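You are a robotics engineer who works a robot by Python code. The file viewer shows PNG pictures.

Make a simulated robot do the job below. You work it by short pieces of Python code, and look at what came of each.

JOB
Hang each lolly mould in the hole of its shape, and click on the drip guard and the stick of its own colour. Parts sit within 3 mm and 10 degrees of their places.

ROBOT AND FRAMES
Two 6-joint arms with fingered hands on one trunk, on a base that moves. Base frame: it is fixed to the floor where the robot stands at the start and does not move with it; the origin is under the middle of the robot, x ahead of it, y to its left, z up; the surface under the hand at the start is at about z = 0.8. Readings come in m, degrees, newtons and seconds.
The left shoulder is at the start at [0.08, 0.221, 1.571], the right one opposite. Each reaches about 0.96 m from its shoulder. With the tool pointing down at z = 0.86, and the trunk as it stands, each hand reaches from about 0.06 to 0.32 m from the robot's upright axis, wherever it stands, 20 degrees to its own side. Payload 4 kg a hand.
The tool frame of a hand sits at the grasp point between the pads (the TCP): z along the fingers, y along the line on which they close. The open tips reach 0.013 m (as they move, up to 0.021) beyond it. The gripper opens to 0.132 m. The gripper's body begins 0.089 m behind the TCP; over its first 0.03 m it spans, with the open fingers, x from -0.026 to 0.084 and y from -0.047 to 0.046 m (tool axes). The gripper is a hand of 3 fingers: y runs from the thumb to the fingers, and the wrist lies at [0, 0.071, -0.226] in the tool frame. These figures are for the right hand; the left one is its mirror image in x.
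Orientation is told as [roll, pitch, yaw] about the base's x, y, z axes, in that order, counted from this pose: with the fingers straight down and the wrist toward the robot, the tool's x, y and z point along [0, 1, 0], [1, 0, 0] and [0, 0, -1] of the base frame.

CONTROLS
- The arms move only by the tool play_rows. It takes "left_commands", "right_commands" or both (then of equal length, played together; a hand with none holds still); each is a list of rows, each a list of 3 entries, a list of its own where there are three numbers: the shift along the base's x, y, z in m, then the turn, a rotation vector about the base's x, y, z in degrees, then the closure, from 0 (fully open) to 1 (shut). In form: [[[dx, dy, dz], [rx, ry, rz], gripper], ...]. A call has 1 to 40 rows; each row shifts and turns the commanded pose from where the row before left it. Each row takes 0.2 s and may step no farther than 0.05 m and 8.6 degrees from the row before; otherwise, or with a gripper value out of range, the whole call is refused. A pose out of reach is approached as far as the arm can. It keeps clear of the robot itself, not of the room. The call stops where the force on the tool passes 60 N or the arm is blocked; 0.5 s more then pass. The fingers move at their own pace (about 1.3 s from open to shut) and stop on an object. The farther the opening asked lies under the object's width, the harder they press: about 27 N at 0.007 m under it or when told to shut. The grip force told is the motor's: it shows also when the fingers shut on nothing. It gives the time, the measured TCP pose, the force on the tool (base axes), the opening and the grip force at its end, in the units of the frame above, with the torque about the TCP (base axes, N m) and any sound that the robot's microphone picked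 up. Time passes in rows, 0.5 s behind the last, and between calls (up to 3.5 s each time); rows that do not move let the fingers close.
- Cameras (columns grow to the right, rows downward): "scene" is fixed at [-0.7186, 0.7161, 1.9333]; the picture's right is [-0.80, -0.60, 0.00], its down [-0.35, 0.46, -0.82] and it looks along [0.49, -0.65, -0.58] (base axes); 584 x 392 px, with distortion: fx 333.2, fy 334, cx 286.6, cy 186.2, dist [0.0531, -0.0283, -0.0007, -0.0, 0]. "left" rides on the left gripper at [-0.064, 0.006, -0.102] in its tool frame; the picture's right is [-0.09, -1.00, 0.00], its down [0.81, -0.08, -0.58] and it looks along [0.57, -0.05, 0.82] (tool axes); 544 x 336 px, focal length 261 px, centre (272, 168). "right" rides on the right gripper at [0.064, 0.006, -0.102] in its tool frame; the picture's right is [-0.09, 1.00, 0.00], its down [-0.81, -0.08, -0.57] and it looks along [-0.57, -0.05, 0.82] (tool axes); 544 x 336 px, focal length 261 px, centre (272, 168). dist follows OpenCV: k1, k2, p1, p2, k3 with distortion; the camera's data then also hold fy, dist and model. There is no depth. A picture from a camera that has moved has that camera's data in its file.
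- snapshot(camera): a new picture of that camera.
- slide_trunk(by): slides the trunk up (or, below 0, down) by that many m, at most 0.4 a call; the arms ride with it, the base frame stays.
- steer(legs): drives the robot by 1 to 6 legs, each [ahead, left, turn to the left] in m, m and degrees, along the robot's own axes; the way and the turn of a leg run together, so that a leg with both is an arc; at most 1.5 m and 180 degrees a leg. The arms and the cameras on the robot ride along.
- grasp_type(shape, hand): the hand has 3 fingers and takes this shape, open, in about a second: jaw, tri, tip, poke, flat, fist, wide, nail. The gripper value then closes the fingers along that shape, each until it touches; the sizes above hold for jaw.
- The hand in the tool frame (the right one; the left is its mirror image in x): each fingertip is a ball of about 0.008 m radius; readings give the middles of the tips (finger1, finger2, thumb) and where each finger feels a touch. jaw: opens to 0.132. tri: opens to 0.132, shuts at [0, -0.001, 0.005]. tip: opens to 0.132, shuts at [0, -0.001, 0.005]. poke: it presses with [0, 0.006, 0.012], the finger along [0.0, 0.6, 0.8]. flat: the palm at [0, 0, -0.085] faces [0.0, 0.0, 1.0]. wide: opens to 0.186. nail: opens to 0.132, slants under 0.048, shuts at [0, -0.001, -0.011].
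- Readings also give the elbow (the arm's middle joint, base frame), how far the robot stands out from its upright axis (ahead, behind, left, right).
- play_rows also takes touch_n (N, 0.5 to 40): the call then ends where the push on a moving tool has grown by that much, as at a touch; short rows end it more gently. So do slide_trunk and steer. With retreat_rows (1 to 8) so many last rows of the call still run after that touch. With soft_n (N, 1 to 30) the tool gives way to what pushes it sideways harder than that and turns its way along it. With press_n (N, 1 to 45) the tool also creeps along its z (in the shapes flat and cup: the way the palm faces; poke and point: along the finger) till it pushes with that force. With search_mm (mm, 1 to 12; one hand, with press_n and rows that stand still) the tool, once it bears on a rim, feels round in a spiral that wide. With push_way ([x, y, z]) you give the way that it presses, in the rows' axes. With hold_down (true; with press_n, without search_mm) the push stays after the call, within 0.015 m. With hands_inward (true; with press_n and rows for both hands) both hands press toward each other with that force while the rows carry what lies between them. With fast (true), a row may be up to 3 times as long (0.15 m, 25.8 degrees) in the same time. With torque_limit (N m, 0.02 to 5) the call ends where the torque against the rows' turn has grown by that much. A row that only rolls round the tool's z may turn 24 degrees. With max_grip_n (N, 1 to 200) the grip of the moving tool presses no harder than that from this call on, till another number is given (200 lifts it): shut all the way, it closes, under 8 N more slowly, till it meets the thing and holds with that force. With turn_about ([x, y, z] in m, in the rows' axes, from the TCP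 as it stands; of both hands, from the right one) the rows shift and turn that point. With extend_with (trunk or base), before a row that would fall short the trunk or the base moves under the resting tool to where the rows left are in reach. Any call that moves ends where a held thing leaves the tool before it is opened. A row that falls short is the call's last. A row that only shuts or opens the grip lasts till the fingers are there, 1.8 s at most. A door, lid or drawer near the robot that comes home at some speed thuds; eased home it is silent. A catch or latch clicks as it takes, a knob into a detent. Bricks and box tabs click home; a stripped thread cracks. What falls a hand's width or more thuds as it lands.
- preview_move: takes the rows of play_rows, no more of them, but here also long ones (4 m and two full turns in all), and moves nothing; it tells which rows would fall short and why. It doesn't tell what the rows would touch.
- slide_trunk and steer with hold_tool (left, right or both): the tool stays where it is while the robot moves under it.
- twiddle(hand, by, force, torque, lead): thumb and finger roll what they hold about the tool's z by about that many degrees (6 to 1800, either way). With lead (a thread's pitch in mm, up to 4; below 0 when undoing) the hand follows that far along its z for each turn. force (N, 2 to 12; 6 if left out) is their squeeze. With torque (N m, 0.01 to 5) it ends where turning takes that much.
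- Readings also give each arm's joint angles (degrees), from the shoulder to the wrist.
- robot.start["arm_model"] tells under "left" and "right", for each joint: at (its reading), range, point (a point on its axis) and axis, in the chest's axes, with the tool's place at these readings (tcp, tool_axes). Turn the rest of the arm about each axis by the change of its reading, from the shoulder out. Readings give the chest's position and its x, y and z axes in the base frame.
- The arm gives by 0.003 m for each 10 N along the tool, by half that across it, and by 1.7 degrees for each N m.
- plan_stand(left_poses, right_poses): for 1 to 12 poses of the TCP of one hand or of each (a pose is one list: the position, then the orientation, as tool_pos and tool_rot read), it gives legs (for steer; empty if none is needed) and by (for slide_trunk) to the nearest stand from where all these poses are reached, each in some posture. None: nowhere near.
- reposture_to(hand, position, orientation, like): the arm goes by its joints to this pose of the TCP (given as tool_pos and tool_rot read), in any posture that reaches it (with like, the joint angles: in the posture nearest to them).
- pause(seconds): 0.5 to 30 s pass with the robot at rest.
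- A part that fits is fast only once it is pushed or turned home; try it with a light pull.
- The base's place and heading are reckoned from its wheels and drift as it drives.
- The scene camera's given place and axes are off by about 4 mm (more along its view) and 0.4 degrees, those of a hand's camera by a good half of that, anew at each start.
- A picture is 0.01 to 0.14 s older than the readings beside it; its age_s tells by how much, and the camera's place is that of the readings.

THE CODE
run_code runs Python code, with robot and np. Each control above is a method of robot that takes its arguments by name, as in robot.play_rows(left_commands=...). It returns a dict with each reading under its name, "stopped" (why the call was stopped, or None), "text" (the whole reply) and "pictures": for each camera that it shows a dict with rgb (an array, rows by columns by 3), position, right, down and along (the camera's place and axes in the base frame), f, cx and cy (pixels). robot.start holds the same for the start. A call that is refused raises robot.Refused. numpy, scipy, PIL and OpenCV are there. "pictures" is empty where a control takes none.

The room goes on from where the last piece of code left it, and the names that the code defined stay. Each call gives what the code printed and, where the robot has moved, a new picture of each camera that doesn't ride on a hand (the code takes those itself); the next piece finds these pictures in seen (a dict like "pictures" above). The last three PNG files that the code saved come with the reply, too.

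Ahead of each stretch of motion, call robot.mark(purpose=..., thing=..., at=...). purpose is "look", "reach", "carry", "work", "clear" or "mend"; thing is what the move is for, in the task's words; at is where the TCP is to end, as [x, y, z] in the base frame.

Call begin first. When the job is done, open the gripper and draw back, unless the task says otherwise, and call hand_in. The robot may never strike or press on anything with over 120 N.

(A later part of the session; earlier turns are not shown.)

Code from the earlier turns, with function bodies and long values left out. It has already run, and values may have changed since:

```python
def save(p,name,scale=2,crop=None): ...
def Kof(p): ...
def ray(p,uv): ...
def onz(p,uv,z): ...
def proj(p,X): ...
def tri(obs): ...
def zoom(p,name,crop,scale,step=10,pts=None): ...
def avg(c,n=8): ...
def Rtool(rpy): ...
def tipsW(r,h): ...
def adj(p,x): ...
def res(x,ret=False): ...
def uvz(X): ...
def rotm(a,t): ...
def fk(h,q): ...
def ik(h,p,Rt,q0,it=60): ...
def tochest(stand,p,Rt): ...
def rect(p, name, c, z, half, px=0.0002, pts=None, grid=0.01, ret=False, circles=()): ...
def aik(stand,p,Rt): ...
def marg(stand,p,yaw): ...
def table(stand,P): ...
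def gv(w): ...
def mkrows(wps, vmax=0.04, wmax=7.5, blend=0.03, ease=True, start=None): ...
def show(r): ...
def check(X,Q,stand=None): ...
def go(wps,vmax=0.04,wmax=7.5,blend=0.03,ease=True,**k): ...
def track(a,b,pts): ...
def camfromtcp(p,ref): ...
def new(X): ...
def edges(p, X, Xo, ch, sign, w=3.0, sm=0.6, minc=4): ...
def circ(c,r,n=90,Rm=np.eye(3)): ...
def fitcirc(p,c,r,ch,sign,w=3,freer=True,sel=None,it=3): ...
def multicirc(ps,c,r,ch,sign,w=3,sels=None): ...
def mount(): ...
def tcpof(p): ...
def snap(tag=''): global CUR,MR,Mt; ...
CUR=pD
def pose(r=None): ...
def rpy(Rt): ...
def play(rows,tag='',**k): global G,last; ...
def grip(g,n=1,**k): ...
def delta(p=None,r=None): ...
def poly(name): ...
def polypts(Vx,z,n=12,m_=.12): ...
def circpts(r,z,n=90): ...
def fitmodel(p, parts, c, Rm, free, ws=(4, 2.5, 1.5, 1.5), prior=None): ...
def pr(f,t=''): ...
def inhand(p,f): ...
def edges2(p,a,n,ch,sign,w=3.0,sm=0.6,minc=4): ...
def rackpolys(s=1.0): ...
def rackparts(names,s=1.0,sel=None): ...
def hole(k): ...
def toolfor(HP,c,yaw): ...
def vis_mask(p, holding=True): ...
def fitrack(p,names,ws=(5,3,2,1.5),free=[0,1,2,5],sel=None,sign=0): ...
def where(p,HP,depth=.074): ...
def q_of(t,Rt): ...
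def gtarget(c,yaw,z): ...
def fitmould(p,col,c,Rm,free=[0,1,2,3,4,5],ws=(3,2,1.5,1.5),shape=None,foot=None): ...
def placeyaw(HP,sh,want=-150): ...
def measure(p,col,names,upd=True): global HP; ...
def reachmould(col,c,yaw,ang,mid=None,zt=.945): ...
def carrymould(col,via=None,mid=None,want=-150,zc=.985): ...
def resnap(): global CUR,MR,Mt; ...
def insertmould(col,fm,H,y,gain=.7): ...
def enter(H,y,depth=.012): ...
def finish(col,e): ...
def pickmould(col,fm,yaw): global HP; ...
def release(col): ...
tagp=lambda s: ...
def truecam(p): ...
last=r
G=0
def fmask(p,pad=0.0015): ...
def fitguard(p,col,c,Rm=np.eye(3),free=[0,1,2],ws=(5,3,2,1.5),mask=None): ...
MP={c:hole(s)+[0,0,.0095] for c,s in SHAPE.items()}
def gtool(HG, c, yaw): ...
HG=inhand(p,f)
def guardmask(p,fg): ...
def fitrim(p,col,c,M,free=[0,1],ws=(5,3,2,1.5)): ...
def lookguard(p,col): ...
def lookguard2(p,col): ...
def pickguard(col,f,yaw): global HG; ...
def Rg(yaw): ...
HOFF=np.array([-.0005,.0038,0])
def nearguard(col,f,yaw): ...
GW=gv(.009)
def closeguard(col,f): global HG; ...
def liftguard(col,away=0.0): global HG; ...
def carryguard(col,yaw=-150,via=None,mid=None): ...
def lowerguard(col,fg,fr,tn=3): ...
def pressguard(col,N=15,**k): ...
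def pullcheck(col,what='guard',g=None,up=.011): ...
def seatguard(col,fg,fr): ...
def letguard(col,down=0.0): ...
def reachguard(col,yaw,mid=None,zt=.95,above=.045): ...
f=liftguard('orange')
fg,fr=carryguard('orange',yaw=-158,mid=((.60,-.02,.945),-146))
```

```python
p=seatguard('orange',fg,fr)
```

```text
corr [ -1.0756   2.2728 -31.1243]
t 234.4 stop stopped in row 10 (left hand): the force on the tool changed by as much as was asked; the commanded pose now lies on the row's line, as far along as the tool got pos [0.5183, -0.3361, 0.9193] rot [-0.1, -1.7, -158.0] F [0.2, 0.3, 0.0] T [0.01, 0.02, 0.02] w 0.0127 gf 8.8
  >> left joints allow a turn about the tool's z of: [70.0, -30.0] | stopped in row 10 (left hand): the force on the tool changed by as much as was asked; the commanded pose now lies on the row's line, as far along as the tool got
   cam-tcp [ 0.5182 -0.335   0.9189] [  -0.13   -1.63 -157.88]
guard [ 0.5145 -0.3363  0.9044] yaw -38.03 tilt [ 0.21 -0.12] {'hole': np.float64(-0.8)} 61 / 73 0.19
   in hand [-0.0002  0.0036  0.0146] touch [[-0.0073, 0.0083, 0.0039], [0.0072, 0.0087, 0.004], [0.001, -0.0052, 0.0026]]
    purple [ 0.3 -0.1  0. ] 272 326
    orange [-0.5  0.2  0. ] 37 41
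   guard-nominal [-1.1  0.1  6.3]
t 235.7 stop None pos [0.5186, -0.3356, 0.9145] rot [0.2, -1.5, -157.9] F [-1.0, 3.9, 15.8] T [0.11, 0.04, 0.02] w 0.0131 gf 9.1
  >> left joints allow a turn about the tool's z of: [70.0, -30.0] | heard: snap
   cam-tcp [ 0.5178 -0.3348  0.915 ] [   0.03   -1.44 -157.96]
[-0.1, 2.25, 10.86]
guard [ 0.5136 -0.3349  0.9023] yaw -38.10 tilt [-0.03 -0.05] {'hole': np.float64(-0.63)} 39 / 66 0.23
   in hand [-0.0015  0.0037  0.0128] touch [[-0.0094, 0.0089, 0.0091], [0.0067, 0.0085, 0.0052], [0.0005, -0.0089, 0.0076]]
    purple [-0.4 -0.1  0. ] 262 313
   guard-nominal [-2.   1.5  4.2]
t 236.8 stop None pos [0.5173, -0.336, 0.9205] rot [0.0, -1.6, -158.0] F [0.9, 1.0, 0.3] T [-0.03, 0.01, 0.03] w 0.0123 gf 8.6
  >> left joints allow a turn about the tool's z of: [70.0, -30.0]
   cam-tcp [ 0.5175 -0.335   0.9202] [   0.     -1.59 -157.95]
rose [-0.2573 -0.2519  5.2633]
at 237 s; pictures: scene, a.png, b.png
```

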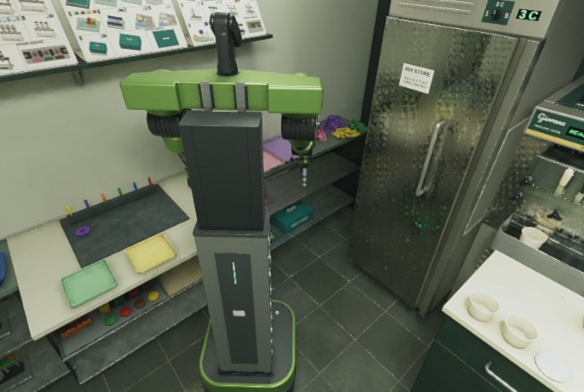

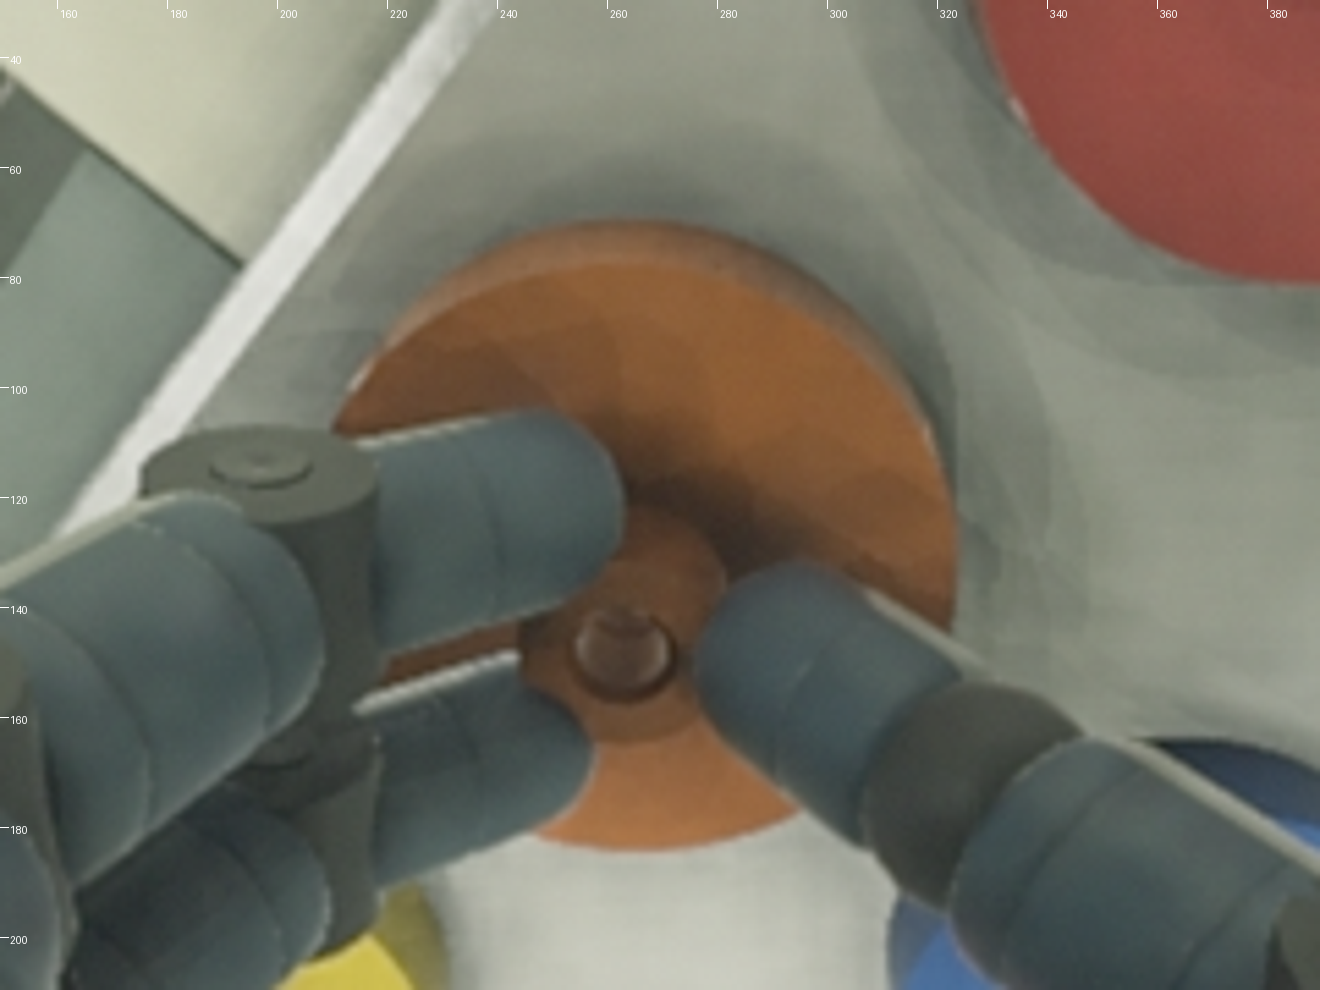

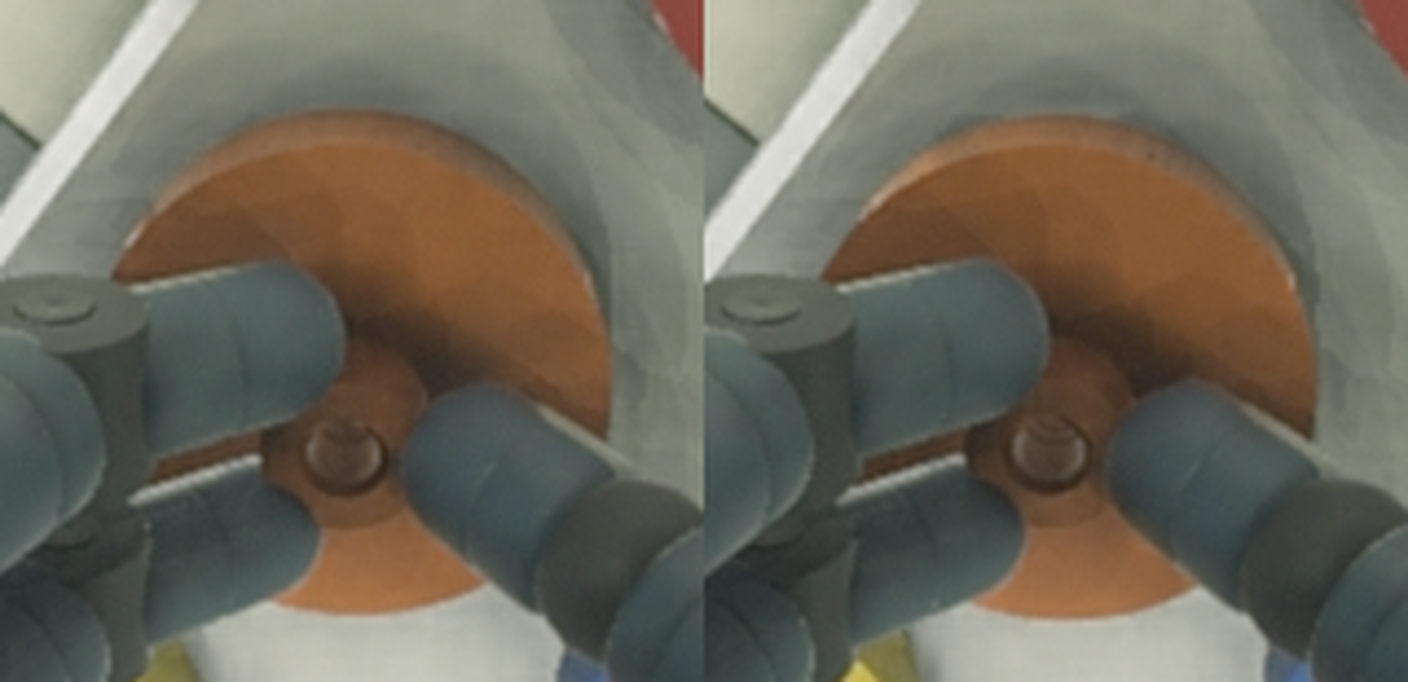

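```python
print(pose(), G, GW)
```

```text
(array([ 0.5175, -0.335 ,  0.9202]), array([[ 0.3755, -0.9265, -0.0257],
       [-0.9268, -0.3753, -0.0104],
       [ 0.    ,  0.0277, -0.9996]])) 0.9318181818181819 0.9318181818181819
at 237 s; pictures: none, as the robot has not moved
```

```python
letguard('orange',.004)
f=reachguard('purple',-120,mid=((.62,0,.947),-140),above=.07)
```

```text
t 238.4 stop None pos [0.5165, -0.3352, 0.9198] rot [0.0, -1.7, -158.0] F [-0.4, -0.8, -0.2] T [0.01, 0.0, 0.04] w 0.0282 gf 0.0
  >> left joints allow a turn about the tool's z of: [70.0, -30.0]
   cam-tcp [ 0.5169 -0.3363  0.9189] [   0.01   -1.65 -158.03]
None
margin 11.866001420845905 22
t 244.0 stop None pos [0.7751, 0.32, 0.8523] rot [0.1, -1.2, -120.0] F [-0.3, 0.8, -0.2] T [0.04, 0.02, 0.0] w 0.0286 gf 0.0
  >> left joints allow a turn about the tool's z of: [30.0, -80.0]
   cam-tcp [0.7749 0.3208 0.8524] [   0.13   -1.19 -119.91]
 [0.7716 0.3169 0.8155] yaw 0.00 tilt [0. 0.] {'hole': np.float64(0.13)} 106 / 143 0.23
[-0.001   0.0043  0.037 ]
at 244 s; pictures: scene, b.png, a.png
```

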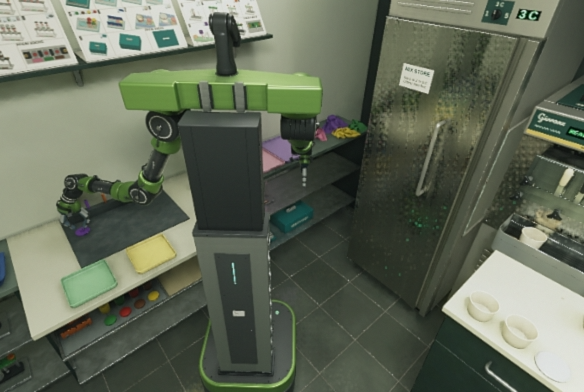

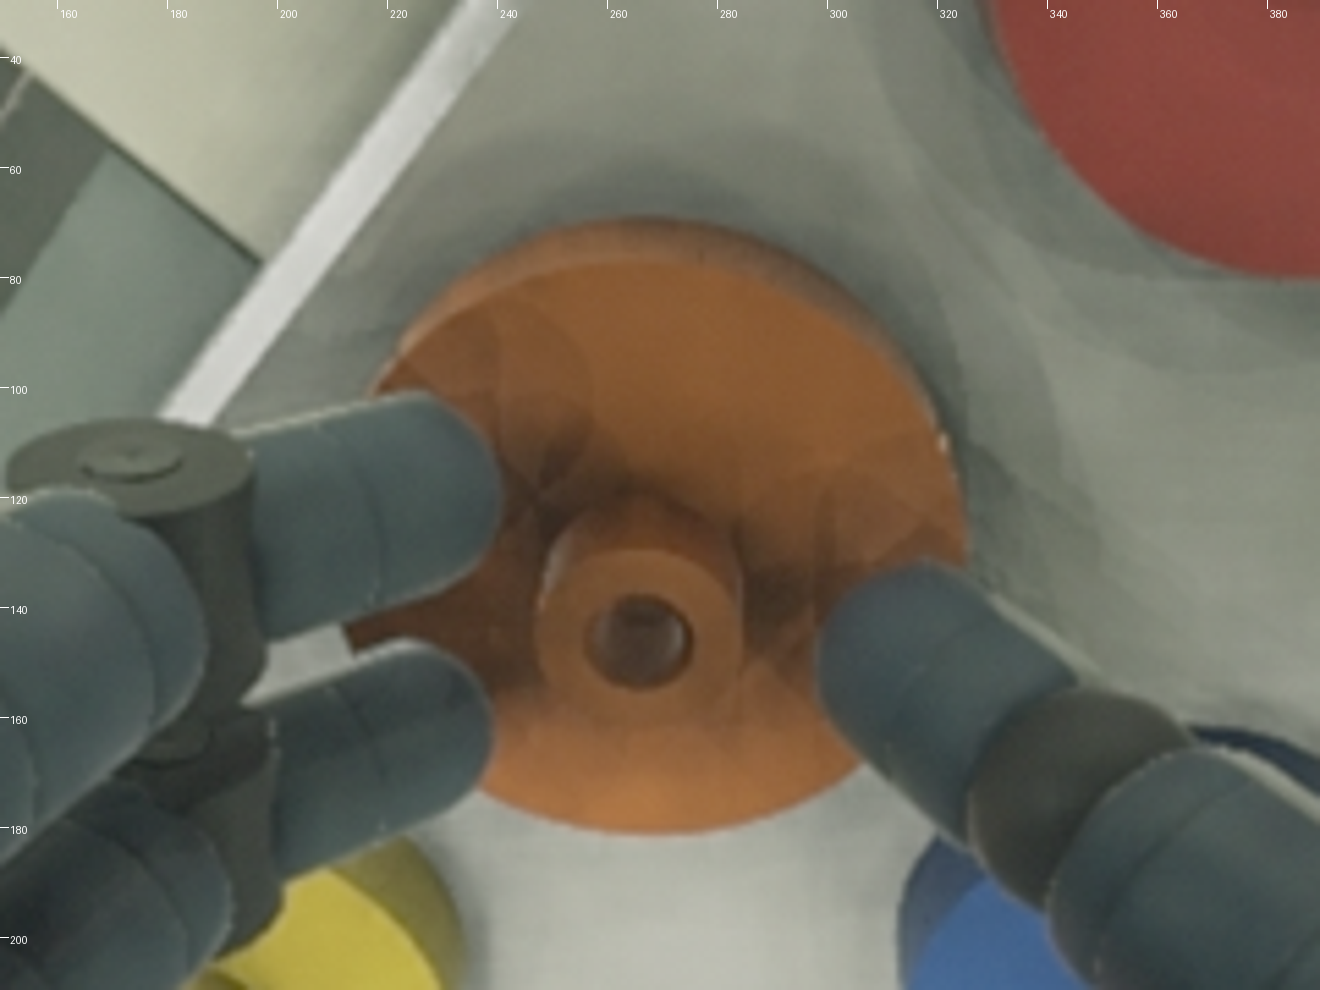

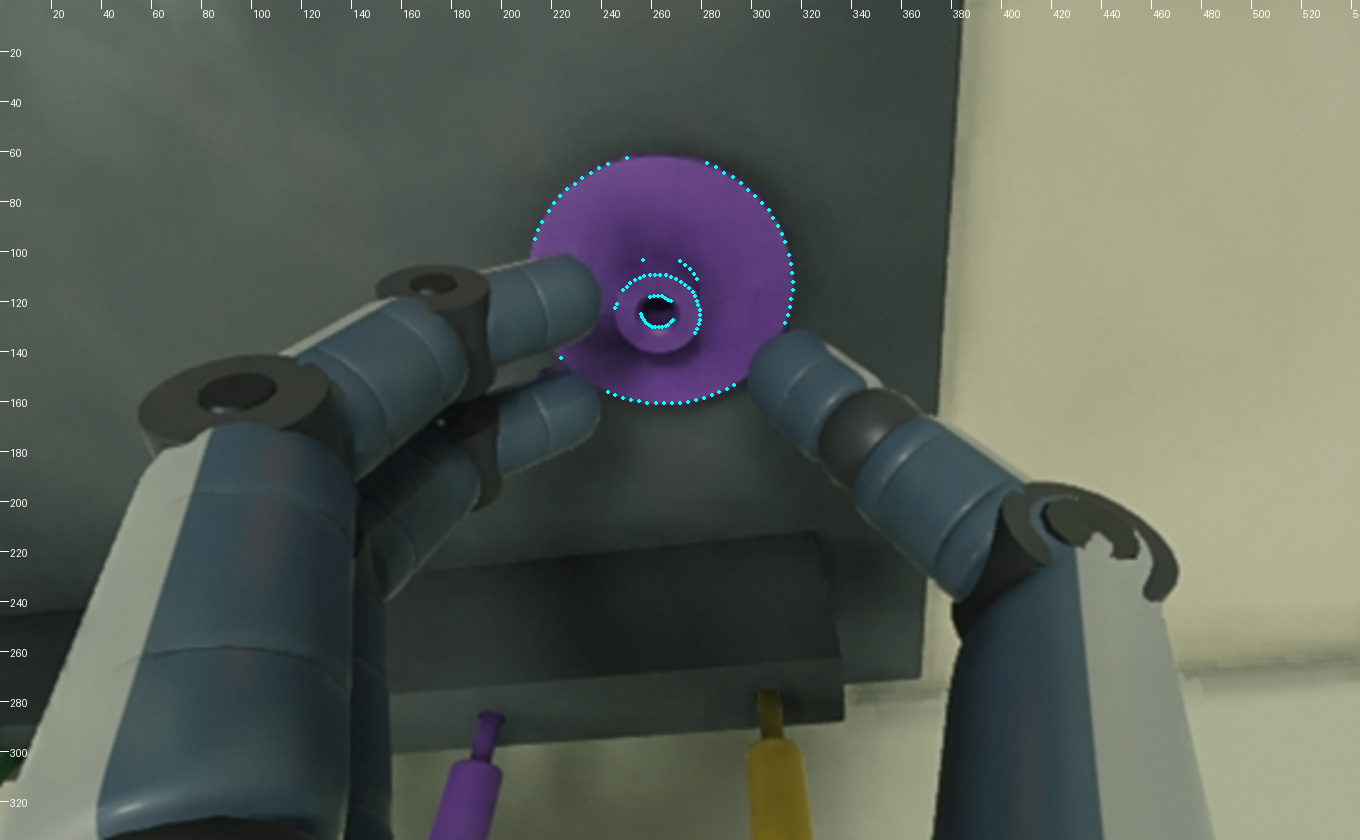

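```python
PH1=CUR
f=nearguard('purple',f,-120)
f=closeguard('purple',f)
PH2=CUR
f=liftguard('purple')
PH3=CUR
```

```text
t 245.5 stop None pos [0.7743, 0.3205, 0.834] rot [0.0, -1.2, -120.0] F [-0.5, -0.3, 0.9] T [0.01, 0.01, 0.01] w 0.0286 gf 0.1
  >> left joints allow a turn about the tool's z of: [30.0, -70.0]
   cam-tcp [0.7746 0.3197 0.8338] [   0.17   -1.18 -119.89]
 [0.7729 0.3163 0.817 ] yaw 0.00 tilt [0. 0.] {'hole': np.float64(0.11)} 100 / 137 0.27
in hand [0.0002 0.0034 0.0169] None
t 246.8 stop stopped in row 4 (left hand): the force on the tool changed by as much as was asked; the commanded pose now lies on the row's line, as far along as the tool got pos [0.7745, 0.3199, 0.8306] rot [0.1, -1.4, -119.9] F [-0.3, -0.5, 0.3] T [0.0, 0.0, 0.01] w 0.017 gf 9.3
  >> left joints allow a turn about the tool's z of: [30.0, -70.0] | stopped in row 4 (left hand): the force on the tool changed by as much as was asked; the commanded pose now lies on the row's line, as far along as the tool got
   cam-tcp [0.7749 0.32   0.8313] [   0.1    -1.33 -119.95]
in hand [-0.0004  0.0041  0.0139] [[-0.0065, 0.009, 0.0044], [0.0071, 0.0088, 0.0042], [-0.001, -0.0051, 0.0023]] [[-0.012, 0.0133, 0.004], [0.0123, 0.0143, 0.0038], [0.0003, -0.0123, 0.002]]
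t 247.7 stop None pos [0.7732, 0.3205, 0.8298] rot [0.2, -1.2, -120.0] F [-0.8, -0.6, 1.8] T [-0.01, 0.03, 0.04] w 0.0134 gf 9.0
  >> left joints allow a turn about the tool's z of: [30.0, -70.0]
   cam-tcp [0.774  0.3199 0.8313] [   0.16   -1.23 -119.98]
 [0.7717 0.3162 0.8168] yaw 0.00 tilt [0. 0.] {'hole': np.float64(0.18)} 66 / 82 0.22
in hand [-0.0002  0.0039  0.0146] [[-0.0119, 0.0113, 0.0046], [0.0119, 0.0126, 0.004], [0.0003, -0.0123, 0.002]] [[-0.0069, 0.0075, 0.0033], [0.0068, 0.0076, 0.0045], [0.0, -0.0057, 0.0037]]
 [0.7718 0.3162 0.8166] yaw -0.00 tilt [-0.2  -0.28] {'hole': np.float64(0.18)} 69 / 86 0.24
t 248.9 stop None pos [0.7746, 0.3211, 0.8498] rot [0.2, -1.2, -120.0] F [0.4, -0.3, 0.4] T [0.01, -0.04, 0.0] w 0.013 gf 9.2
  >> left joints allow a turn about the tool's z of: [30.0, -80.0]
   cam-tcp [0.7742 0.3199 0.8499] [   0.09   -1.29 -119.96]
 [0.7719 0.3166 0.8355] yaw 0.01 tilt [-0.41 -0.03] {'hole': np.float64(0.2)} 80 / 88 0.21
 [0.7718 0.3166 0.8359] yaw 0.02 tilt [0.08 0.02] {'hole': np.float64(0.11)} 77 / 87 0.21
in hand [-0.0004  0.0037  0.0145] [[-0.0119, 0.0113, 0.0046], [0.0119, 0.0126, 0.004], [0.0003, -0.0123, 0.002]] [[-0.0074, 0.0077, 0.004], [0.0072, 0.0089, 0.0039], [0.0005, -0.0049, 0.0038]]
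at 249 s; pictures: scene, b.png
```

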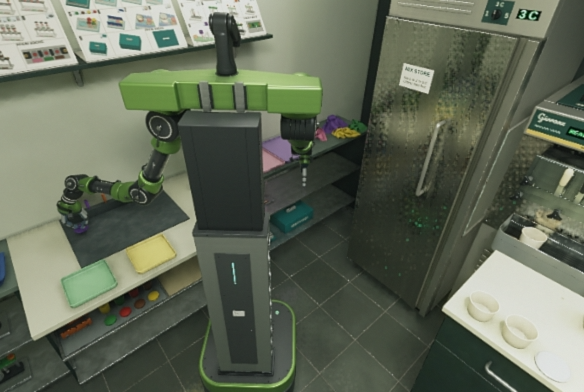

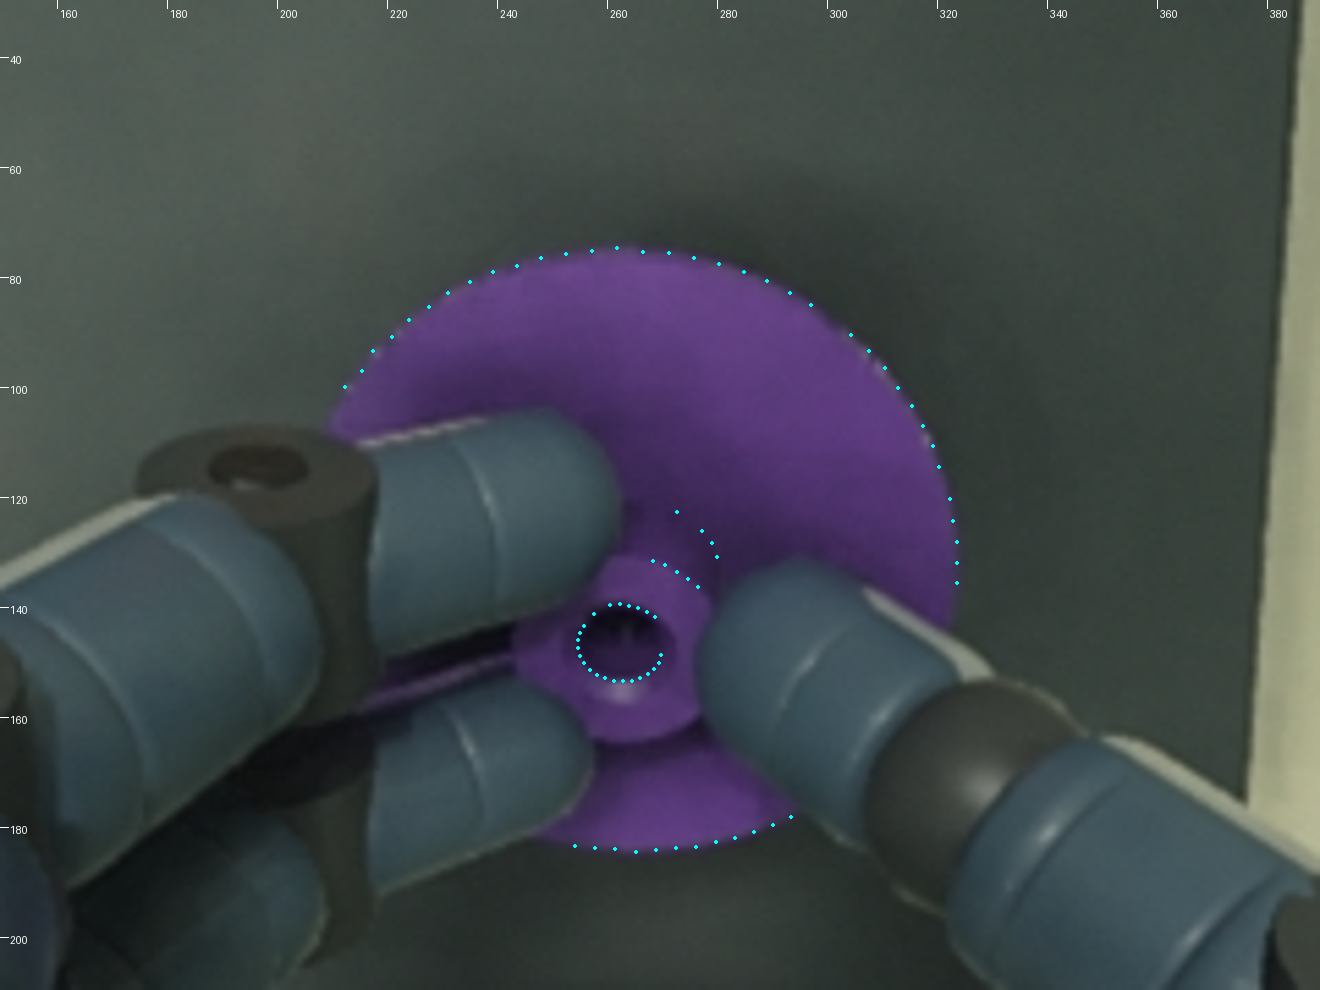

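```python
fg,fr=carryguard('purple',yaw=-152,mid=((.64,-.03,.950),-140))
```

```text
[  -0.0877   -1.4052 -151.9989]
margin 12.547050703987424 24
t 255.0 stop None pos [0.5714, -0.431, 0.9462] rot [-0.2, -1.2, -152.0] F [-0.1, -0.7, 0.1] T [-0.02, 0.03, -0.02] w 0.0129 gf 9.2
  >> left joints allow a turn about the tool's z of: [80.0, -40.0]
   cam-tcp [ 0.5712 -0.4319  0.9456] [  -0.14   -1.29 -152.09]
[[-0.0119, 0.0113, 0.0046], [0.0119, 0.0126, 0.004], [0.0003, -0.0123, 0.002]]
guard [ 0.5673 -0.4332  0.9324] yaw -32.20 tilt [3.69 1.53] {'hole': np.float64(0.37)} 63 / 73 0.25
   in hand [-0.0007  0.0038  0.0133] [-0.0004  0.0037  0.0143]
rim [ 0.5705 -0.4323  0.8981] yaw 0.00 tilt [0. 0.] {} 87 / 113 0.25
   guard-rim [-3.2 -0.9 34.3] rim-nominal [-0.2 -0.4  0. ]
at 255 s; pictures: scene, a.png
```

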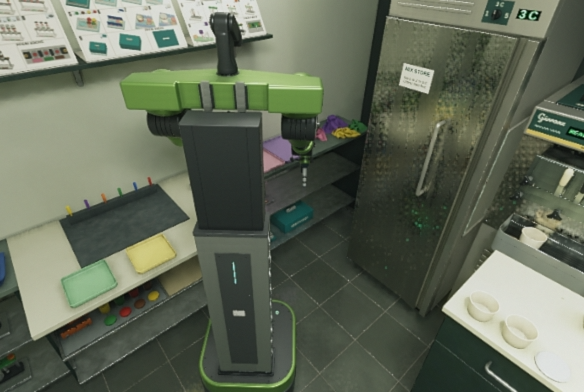

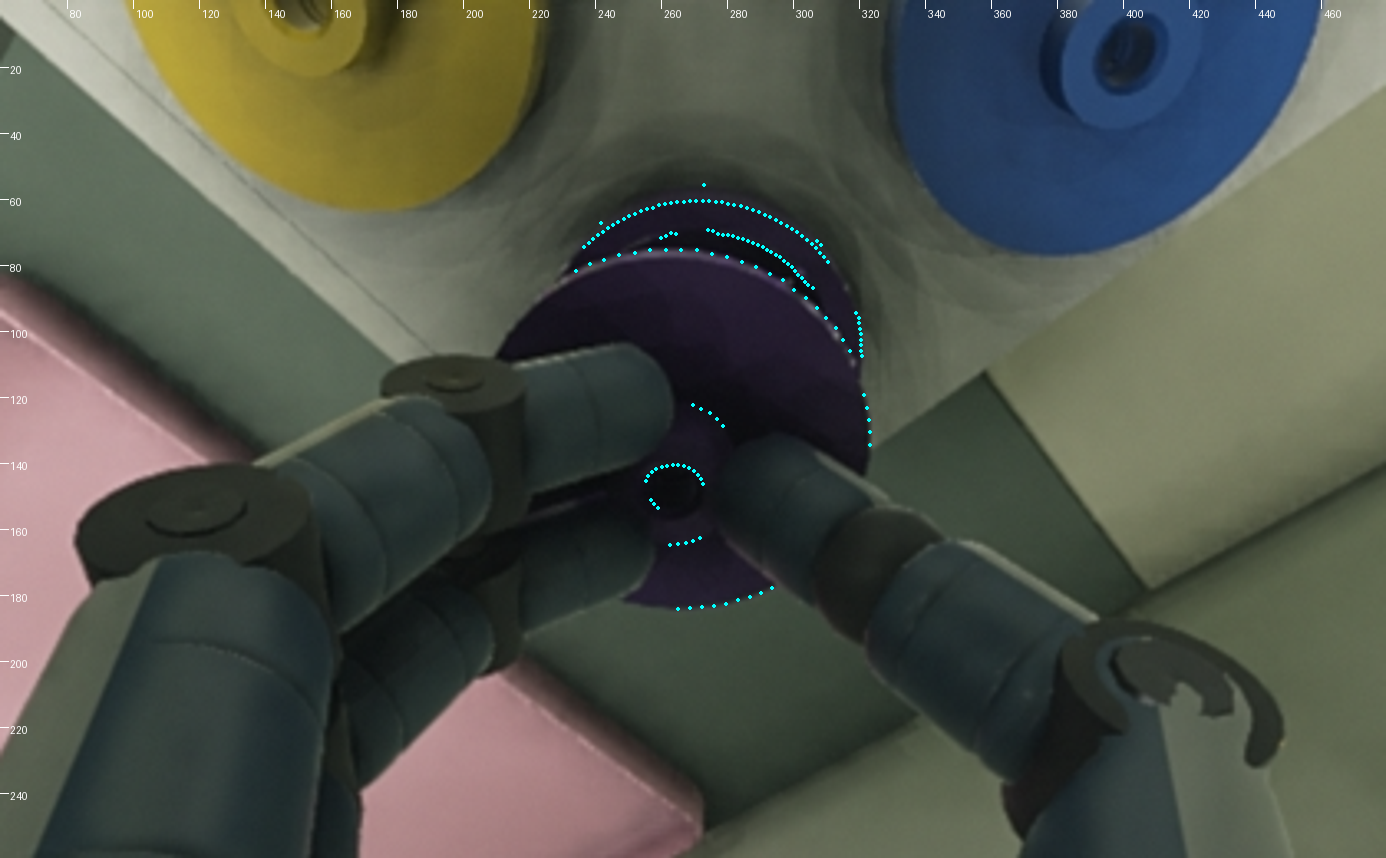

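```python
PPU0=CUR
p=seatguard('purple',fg,fr)
```

```text
corr [  3.151    0.9784 -33.7458]
t 257.2 stop stopped in row 9 (left hand): the force on the tool changed by as much as was asked; the commanded pose now lies on the row's line, as far along as the tool got pos [0.5775, -0.4297, 0.9218] rot [-0.1, -1.1, -152.0] F [-0.1, 0.3, 1.5] T [-0.01, -0.04, 0.0] w 0.0129 gf 8.7
  >> left joints allow a turn about the tool's z of: [70.0, -30.0] | stopped in row 9 (left hand): the force on the tool changed by as much as was asked; the commanded pose now lies on the row's line, as far along as the tool got
   cam-tcp [ 0.5767 -0.4296  0.9216] [  -0.07   -1.3  -152.02]
guard [ 0.5726 -0.4313  0.908 ] yaw -32.05 tilt [-0.11 -0.04] {'hole': np.float64(-0.84)} 56 / 63 0.27
   in hand [-0.0004  0.0041  0.0137] touch [[-0.0076, 0.0082, 0.004], [0.0065, 0.0078, 0.0041], [0.0001, -0.0055, 0.0043]]
    purple [-1.  -0.5  0. ] 46 52
   guard-nominal [2.  0.6 9.9]
Traceback (most recent call last):
  File "code98", line 3, in <module>
    p=seatguard('purple',fg,fr)
  File "code84", line 15, in seatguard
    assert last['stopped'] and pose()[0][2]<.9215
           ^^^^^^^^^^^^^^^^^^^^^^^^^^^^^^^^^^^^^^
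AssertionError
at 257 s; pictures: scene, a.png
```

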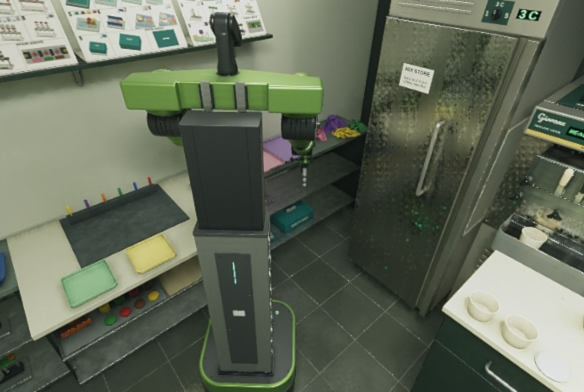

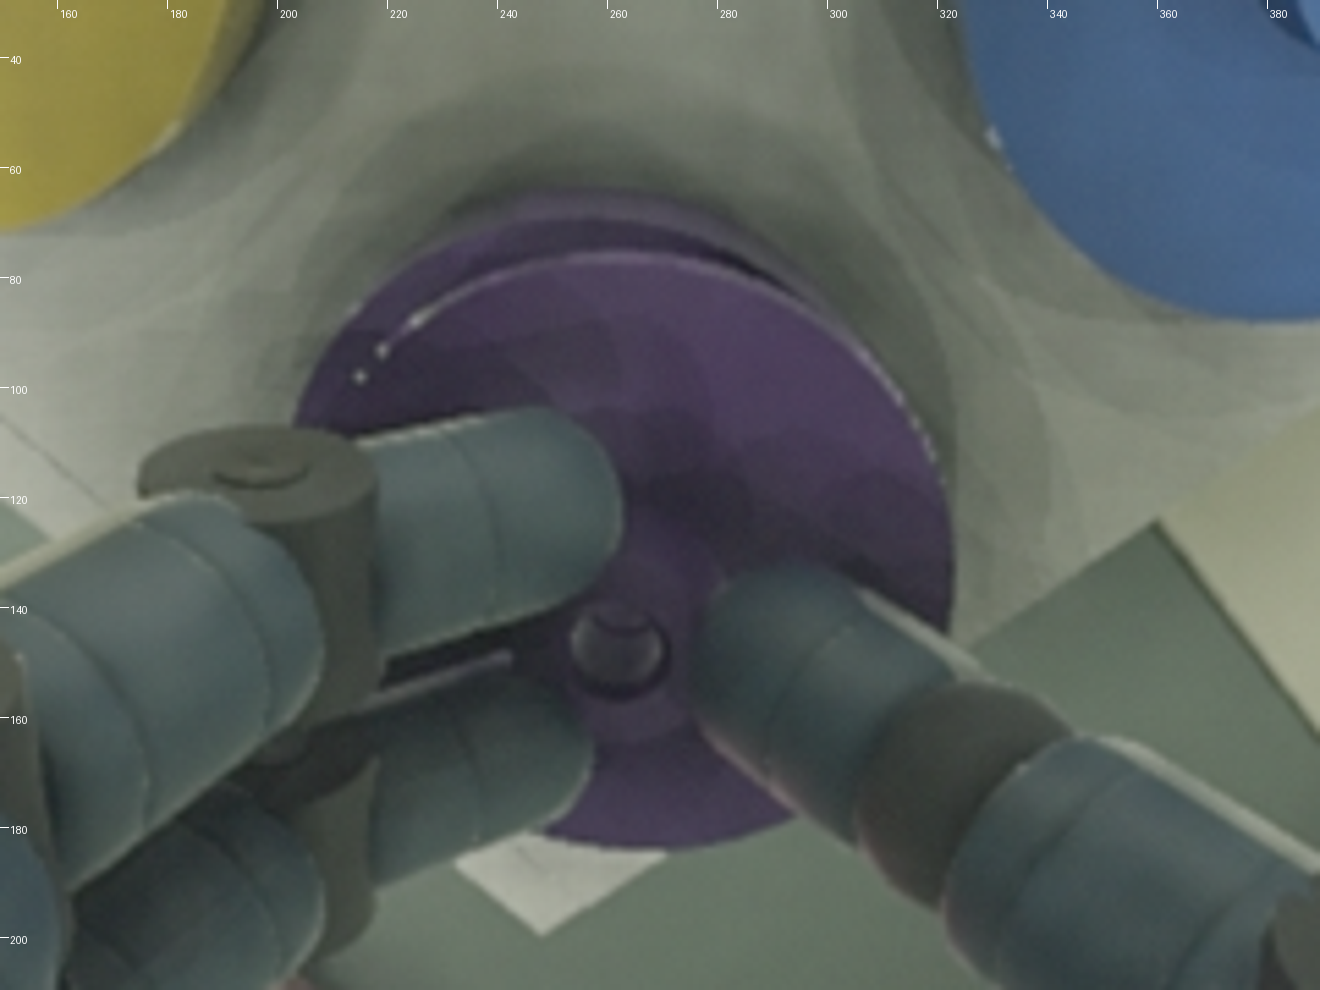

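```python
print(MP)
p=CUR;t,Rt=tcpof(p)
fg=fitguard(p,'purple',t+Rt@HG[0],Rt@HG[1],free=[0,1,2],ws=(2.5,2,1.5));M=guardmask(p,fg)
fr=fitrim(p,'purple',MP['purple'],M);pr(fg);pr(fr)
for c2 in ['yellow','blue']:
    for q in (PPU0,p):
        f2=fitguard(q,c2,MP[c2]+[0,0,.0035],free=[0,1],ws=(6,4,2,1.5));print(c2,((f2['c']-MP[c2])*1000).round(1),f2['n'])
q=dict(p);q['rgb']=(255*(p['rgb']/255.)**.65).astype(np.uint8)
zoom(q,'a.png',(190,50,340,150),9,10,np.vstack([fg['pts'],fr['pts']]))
print(fr['c']-fg['c'], t+Rt@HG[0])
```

```text
{'purple': array([ 0.5707, -0.4319,  0.8981]), 'orange': array([ 0.5155, -0.3364,  0.8981]), 'blue': array([ 0.5909, -0.3566,  0.8981]), 'red': array([ 0.5357, -0.2611,  0.8981]), 'yellow': array([ 0.4953, -0.4117,  0.8981]), 'green': array([ 0.6111, -0.2813,  0.8981])}
 [ 0.5726 -0.4313  0.908 ] yaw -32.05 tilt [-0.11 -0.04] {'hole': np.float64(-0.84)} 56 / 63 0.27
 [ 0.5696 -0.4325  0.8981] yaw 0.00 tilt [0. 0.] {} 46 / 52 0.2
yellow [-1.5 -0.3  3.5] 49
yellow [-3.1 -0.9  3.5] 46
blue [0.  0.5 3.5] 80
blue [-1.   0.4  3.5] 72
[-0.003  -0.0011 -0.0099] [ 0.5729 -0.4312  0.9074]
at 257 s; pictures: a.png
```

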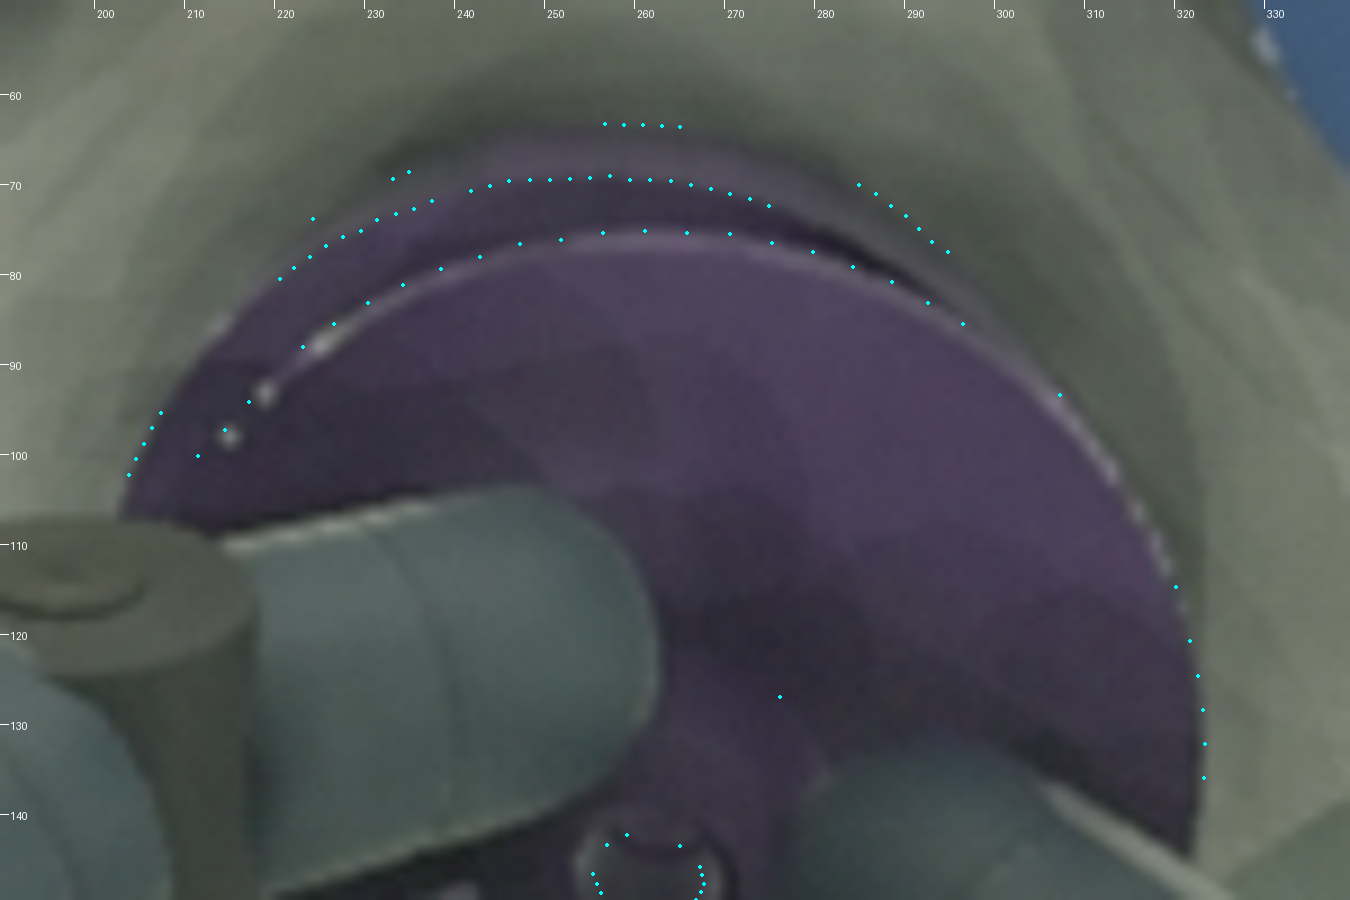

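```python
p=play([[[-.0014,-.0005,.0008],[0,0,0],GW],[[-.0012,-.0005,0],[0,0,0],GW]]+[[[0,0,-.002],[0,0,0],GW]]*4,touch_n=3,tag='guard slide purple')
fg=lookguard2(p,'purple')
```

```text
t 259.2 stop stopped in row 6 (left hand): the force on the tool changed by as much as was asked; the commanded pose now lies on the row's line, as far along as the tool got pos [0.5762, -0.4322, 0.9171] rot [-0.1, -1.3, -152.2] F [-0.9, 0.6, 1.0] T [0.0, 0.04, 0.03] w 0.013 gf 8.7
  >> left joints allow a turn about the tool's z of: [70.0, -30.0] | stopped in row 6 (left hand): the force on the tool changed by as much as was asked; the commanded pose now lies on the row's line, as far along as the tool got
   cam-tcp [ 0.5765 -0.4321  0.9169] [  -0.15   -1.24 -152.15]
guard [ 0.5724 -0.434   0.9019] yaw -32.18 tilt [-0.11 -0.13] {'hole': np.float64(-0.75)} 52 / 67 0.17
   in hand [-0.0002  0.0042  0.015 ] touch [[-0.0071, 0.0084, 0.0041], [0.0073, 0.0082, 0.0047], [0.0004, -0.0048, 0.003]]
   guard-nominal [ 1.7 -2.1  3.8]
at 259 s; pictures: scene, a.png
```

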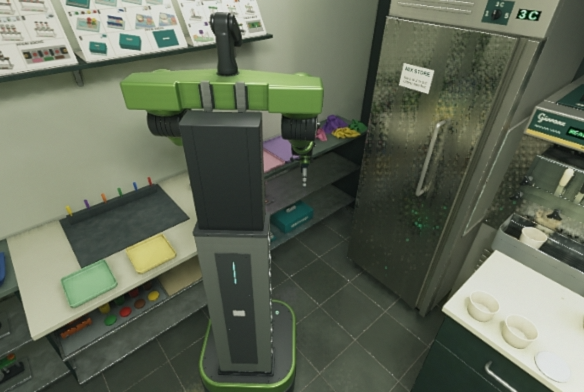

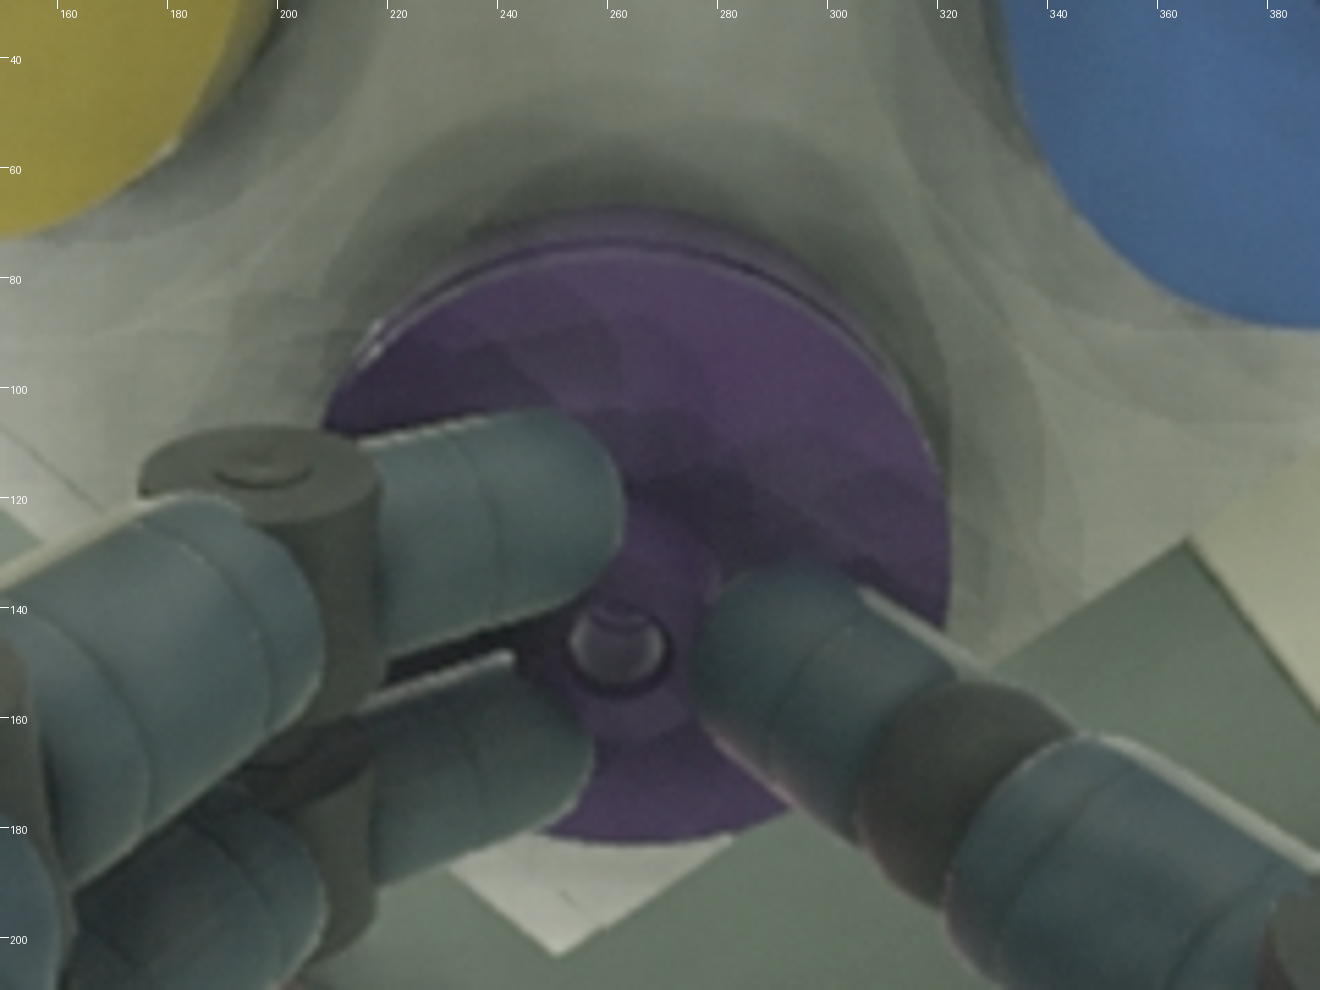

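```python
p=pressguard('purple');lookguard2(p,'purple')
assert 'snap' in last['text']
p=pullcheck('purple')
```

```text
t 260.6 stop None pos [0.5763, -0.4306, 0.9151] rot [0.1, -1.1, -152.0] F [-4.7, 3.5, 15.9] T [0.04, 0.01, -0.03] w 0.0136 gf 9.5
  >> left joints allow a turn about the tool's z of: [70.0, -20.0] | heard: snap
   cam-tcp [ 0.5757 -0.4297  0.9151] [  -0.03   -1.14 -152.06]
[-3.62, 2.96, 10.42]
guard [ 0.5721 -0.4313  0.9003] yaw -32.08 tilt [-0.26 -0.07] {'hole': np.float64(0.16)} 34 / 53 0.28
   in hand [-0.0003  0.0037  0.0149] touch [[-0.0088, 0.0089, 0.0072], [0.0085, 0.0096, 0.0072], [0.0002, -0.008, 0.0081]]
   guard-nominal [1.4 0.6 2.2]
t 261.6 stop None pos [0.5764, -0.4313, 0.9173] rot [-0.3, -1.2, -152.1] F [-1.4, 0.8, 0.7] T [0.02, 0.07, -0.03] w 0.0129 gf 8.6
  >> left joints allow a turn about the tool's z of: [70.0, -30.0]
   cam-tcp [ 0.576  -0.4311  0.9168] [  -0.31   -1.31 -152.01]
rose [ 0.2348 -1.3673  1.6757]
at 262 s; pictures: scene, a.png, b.png
```

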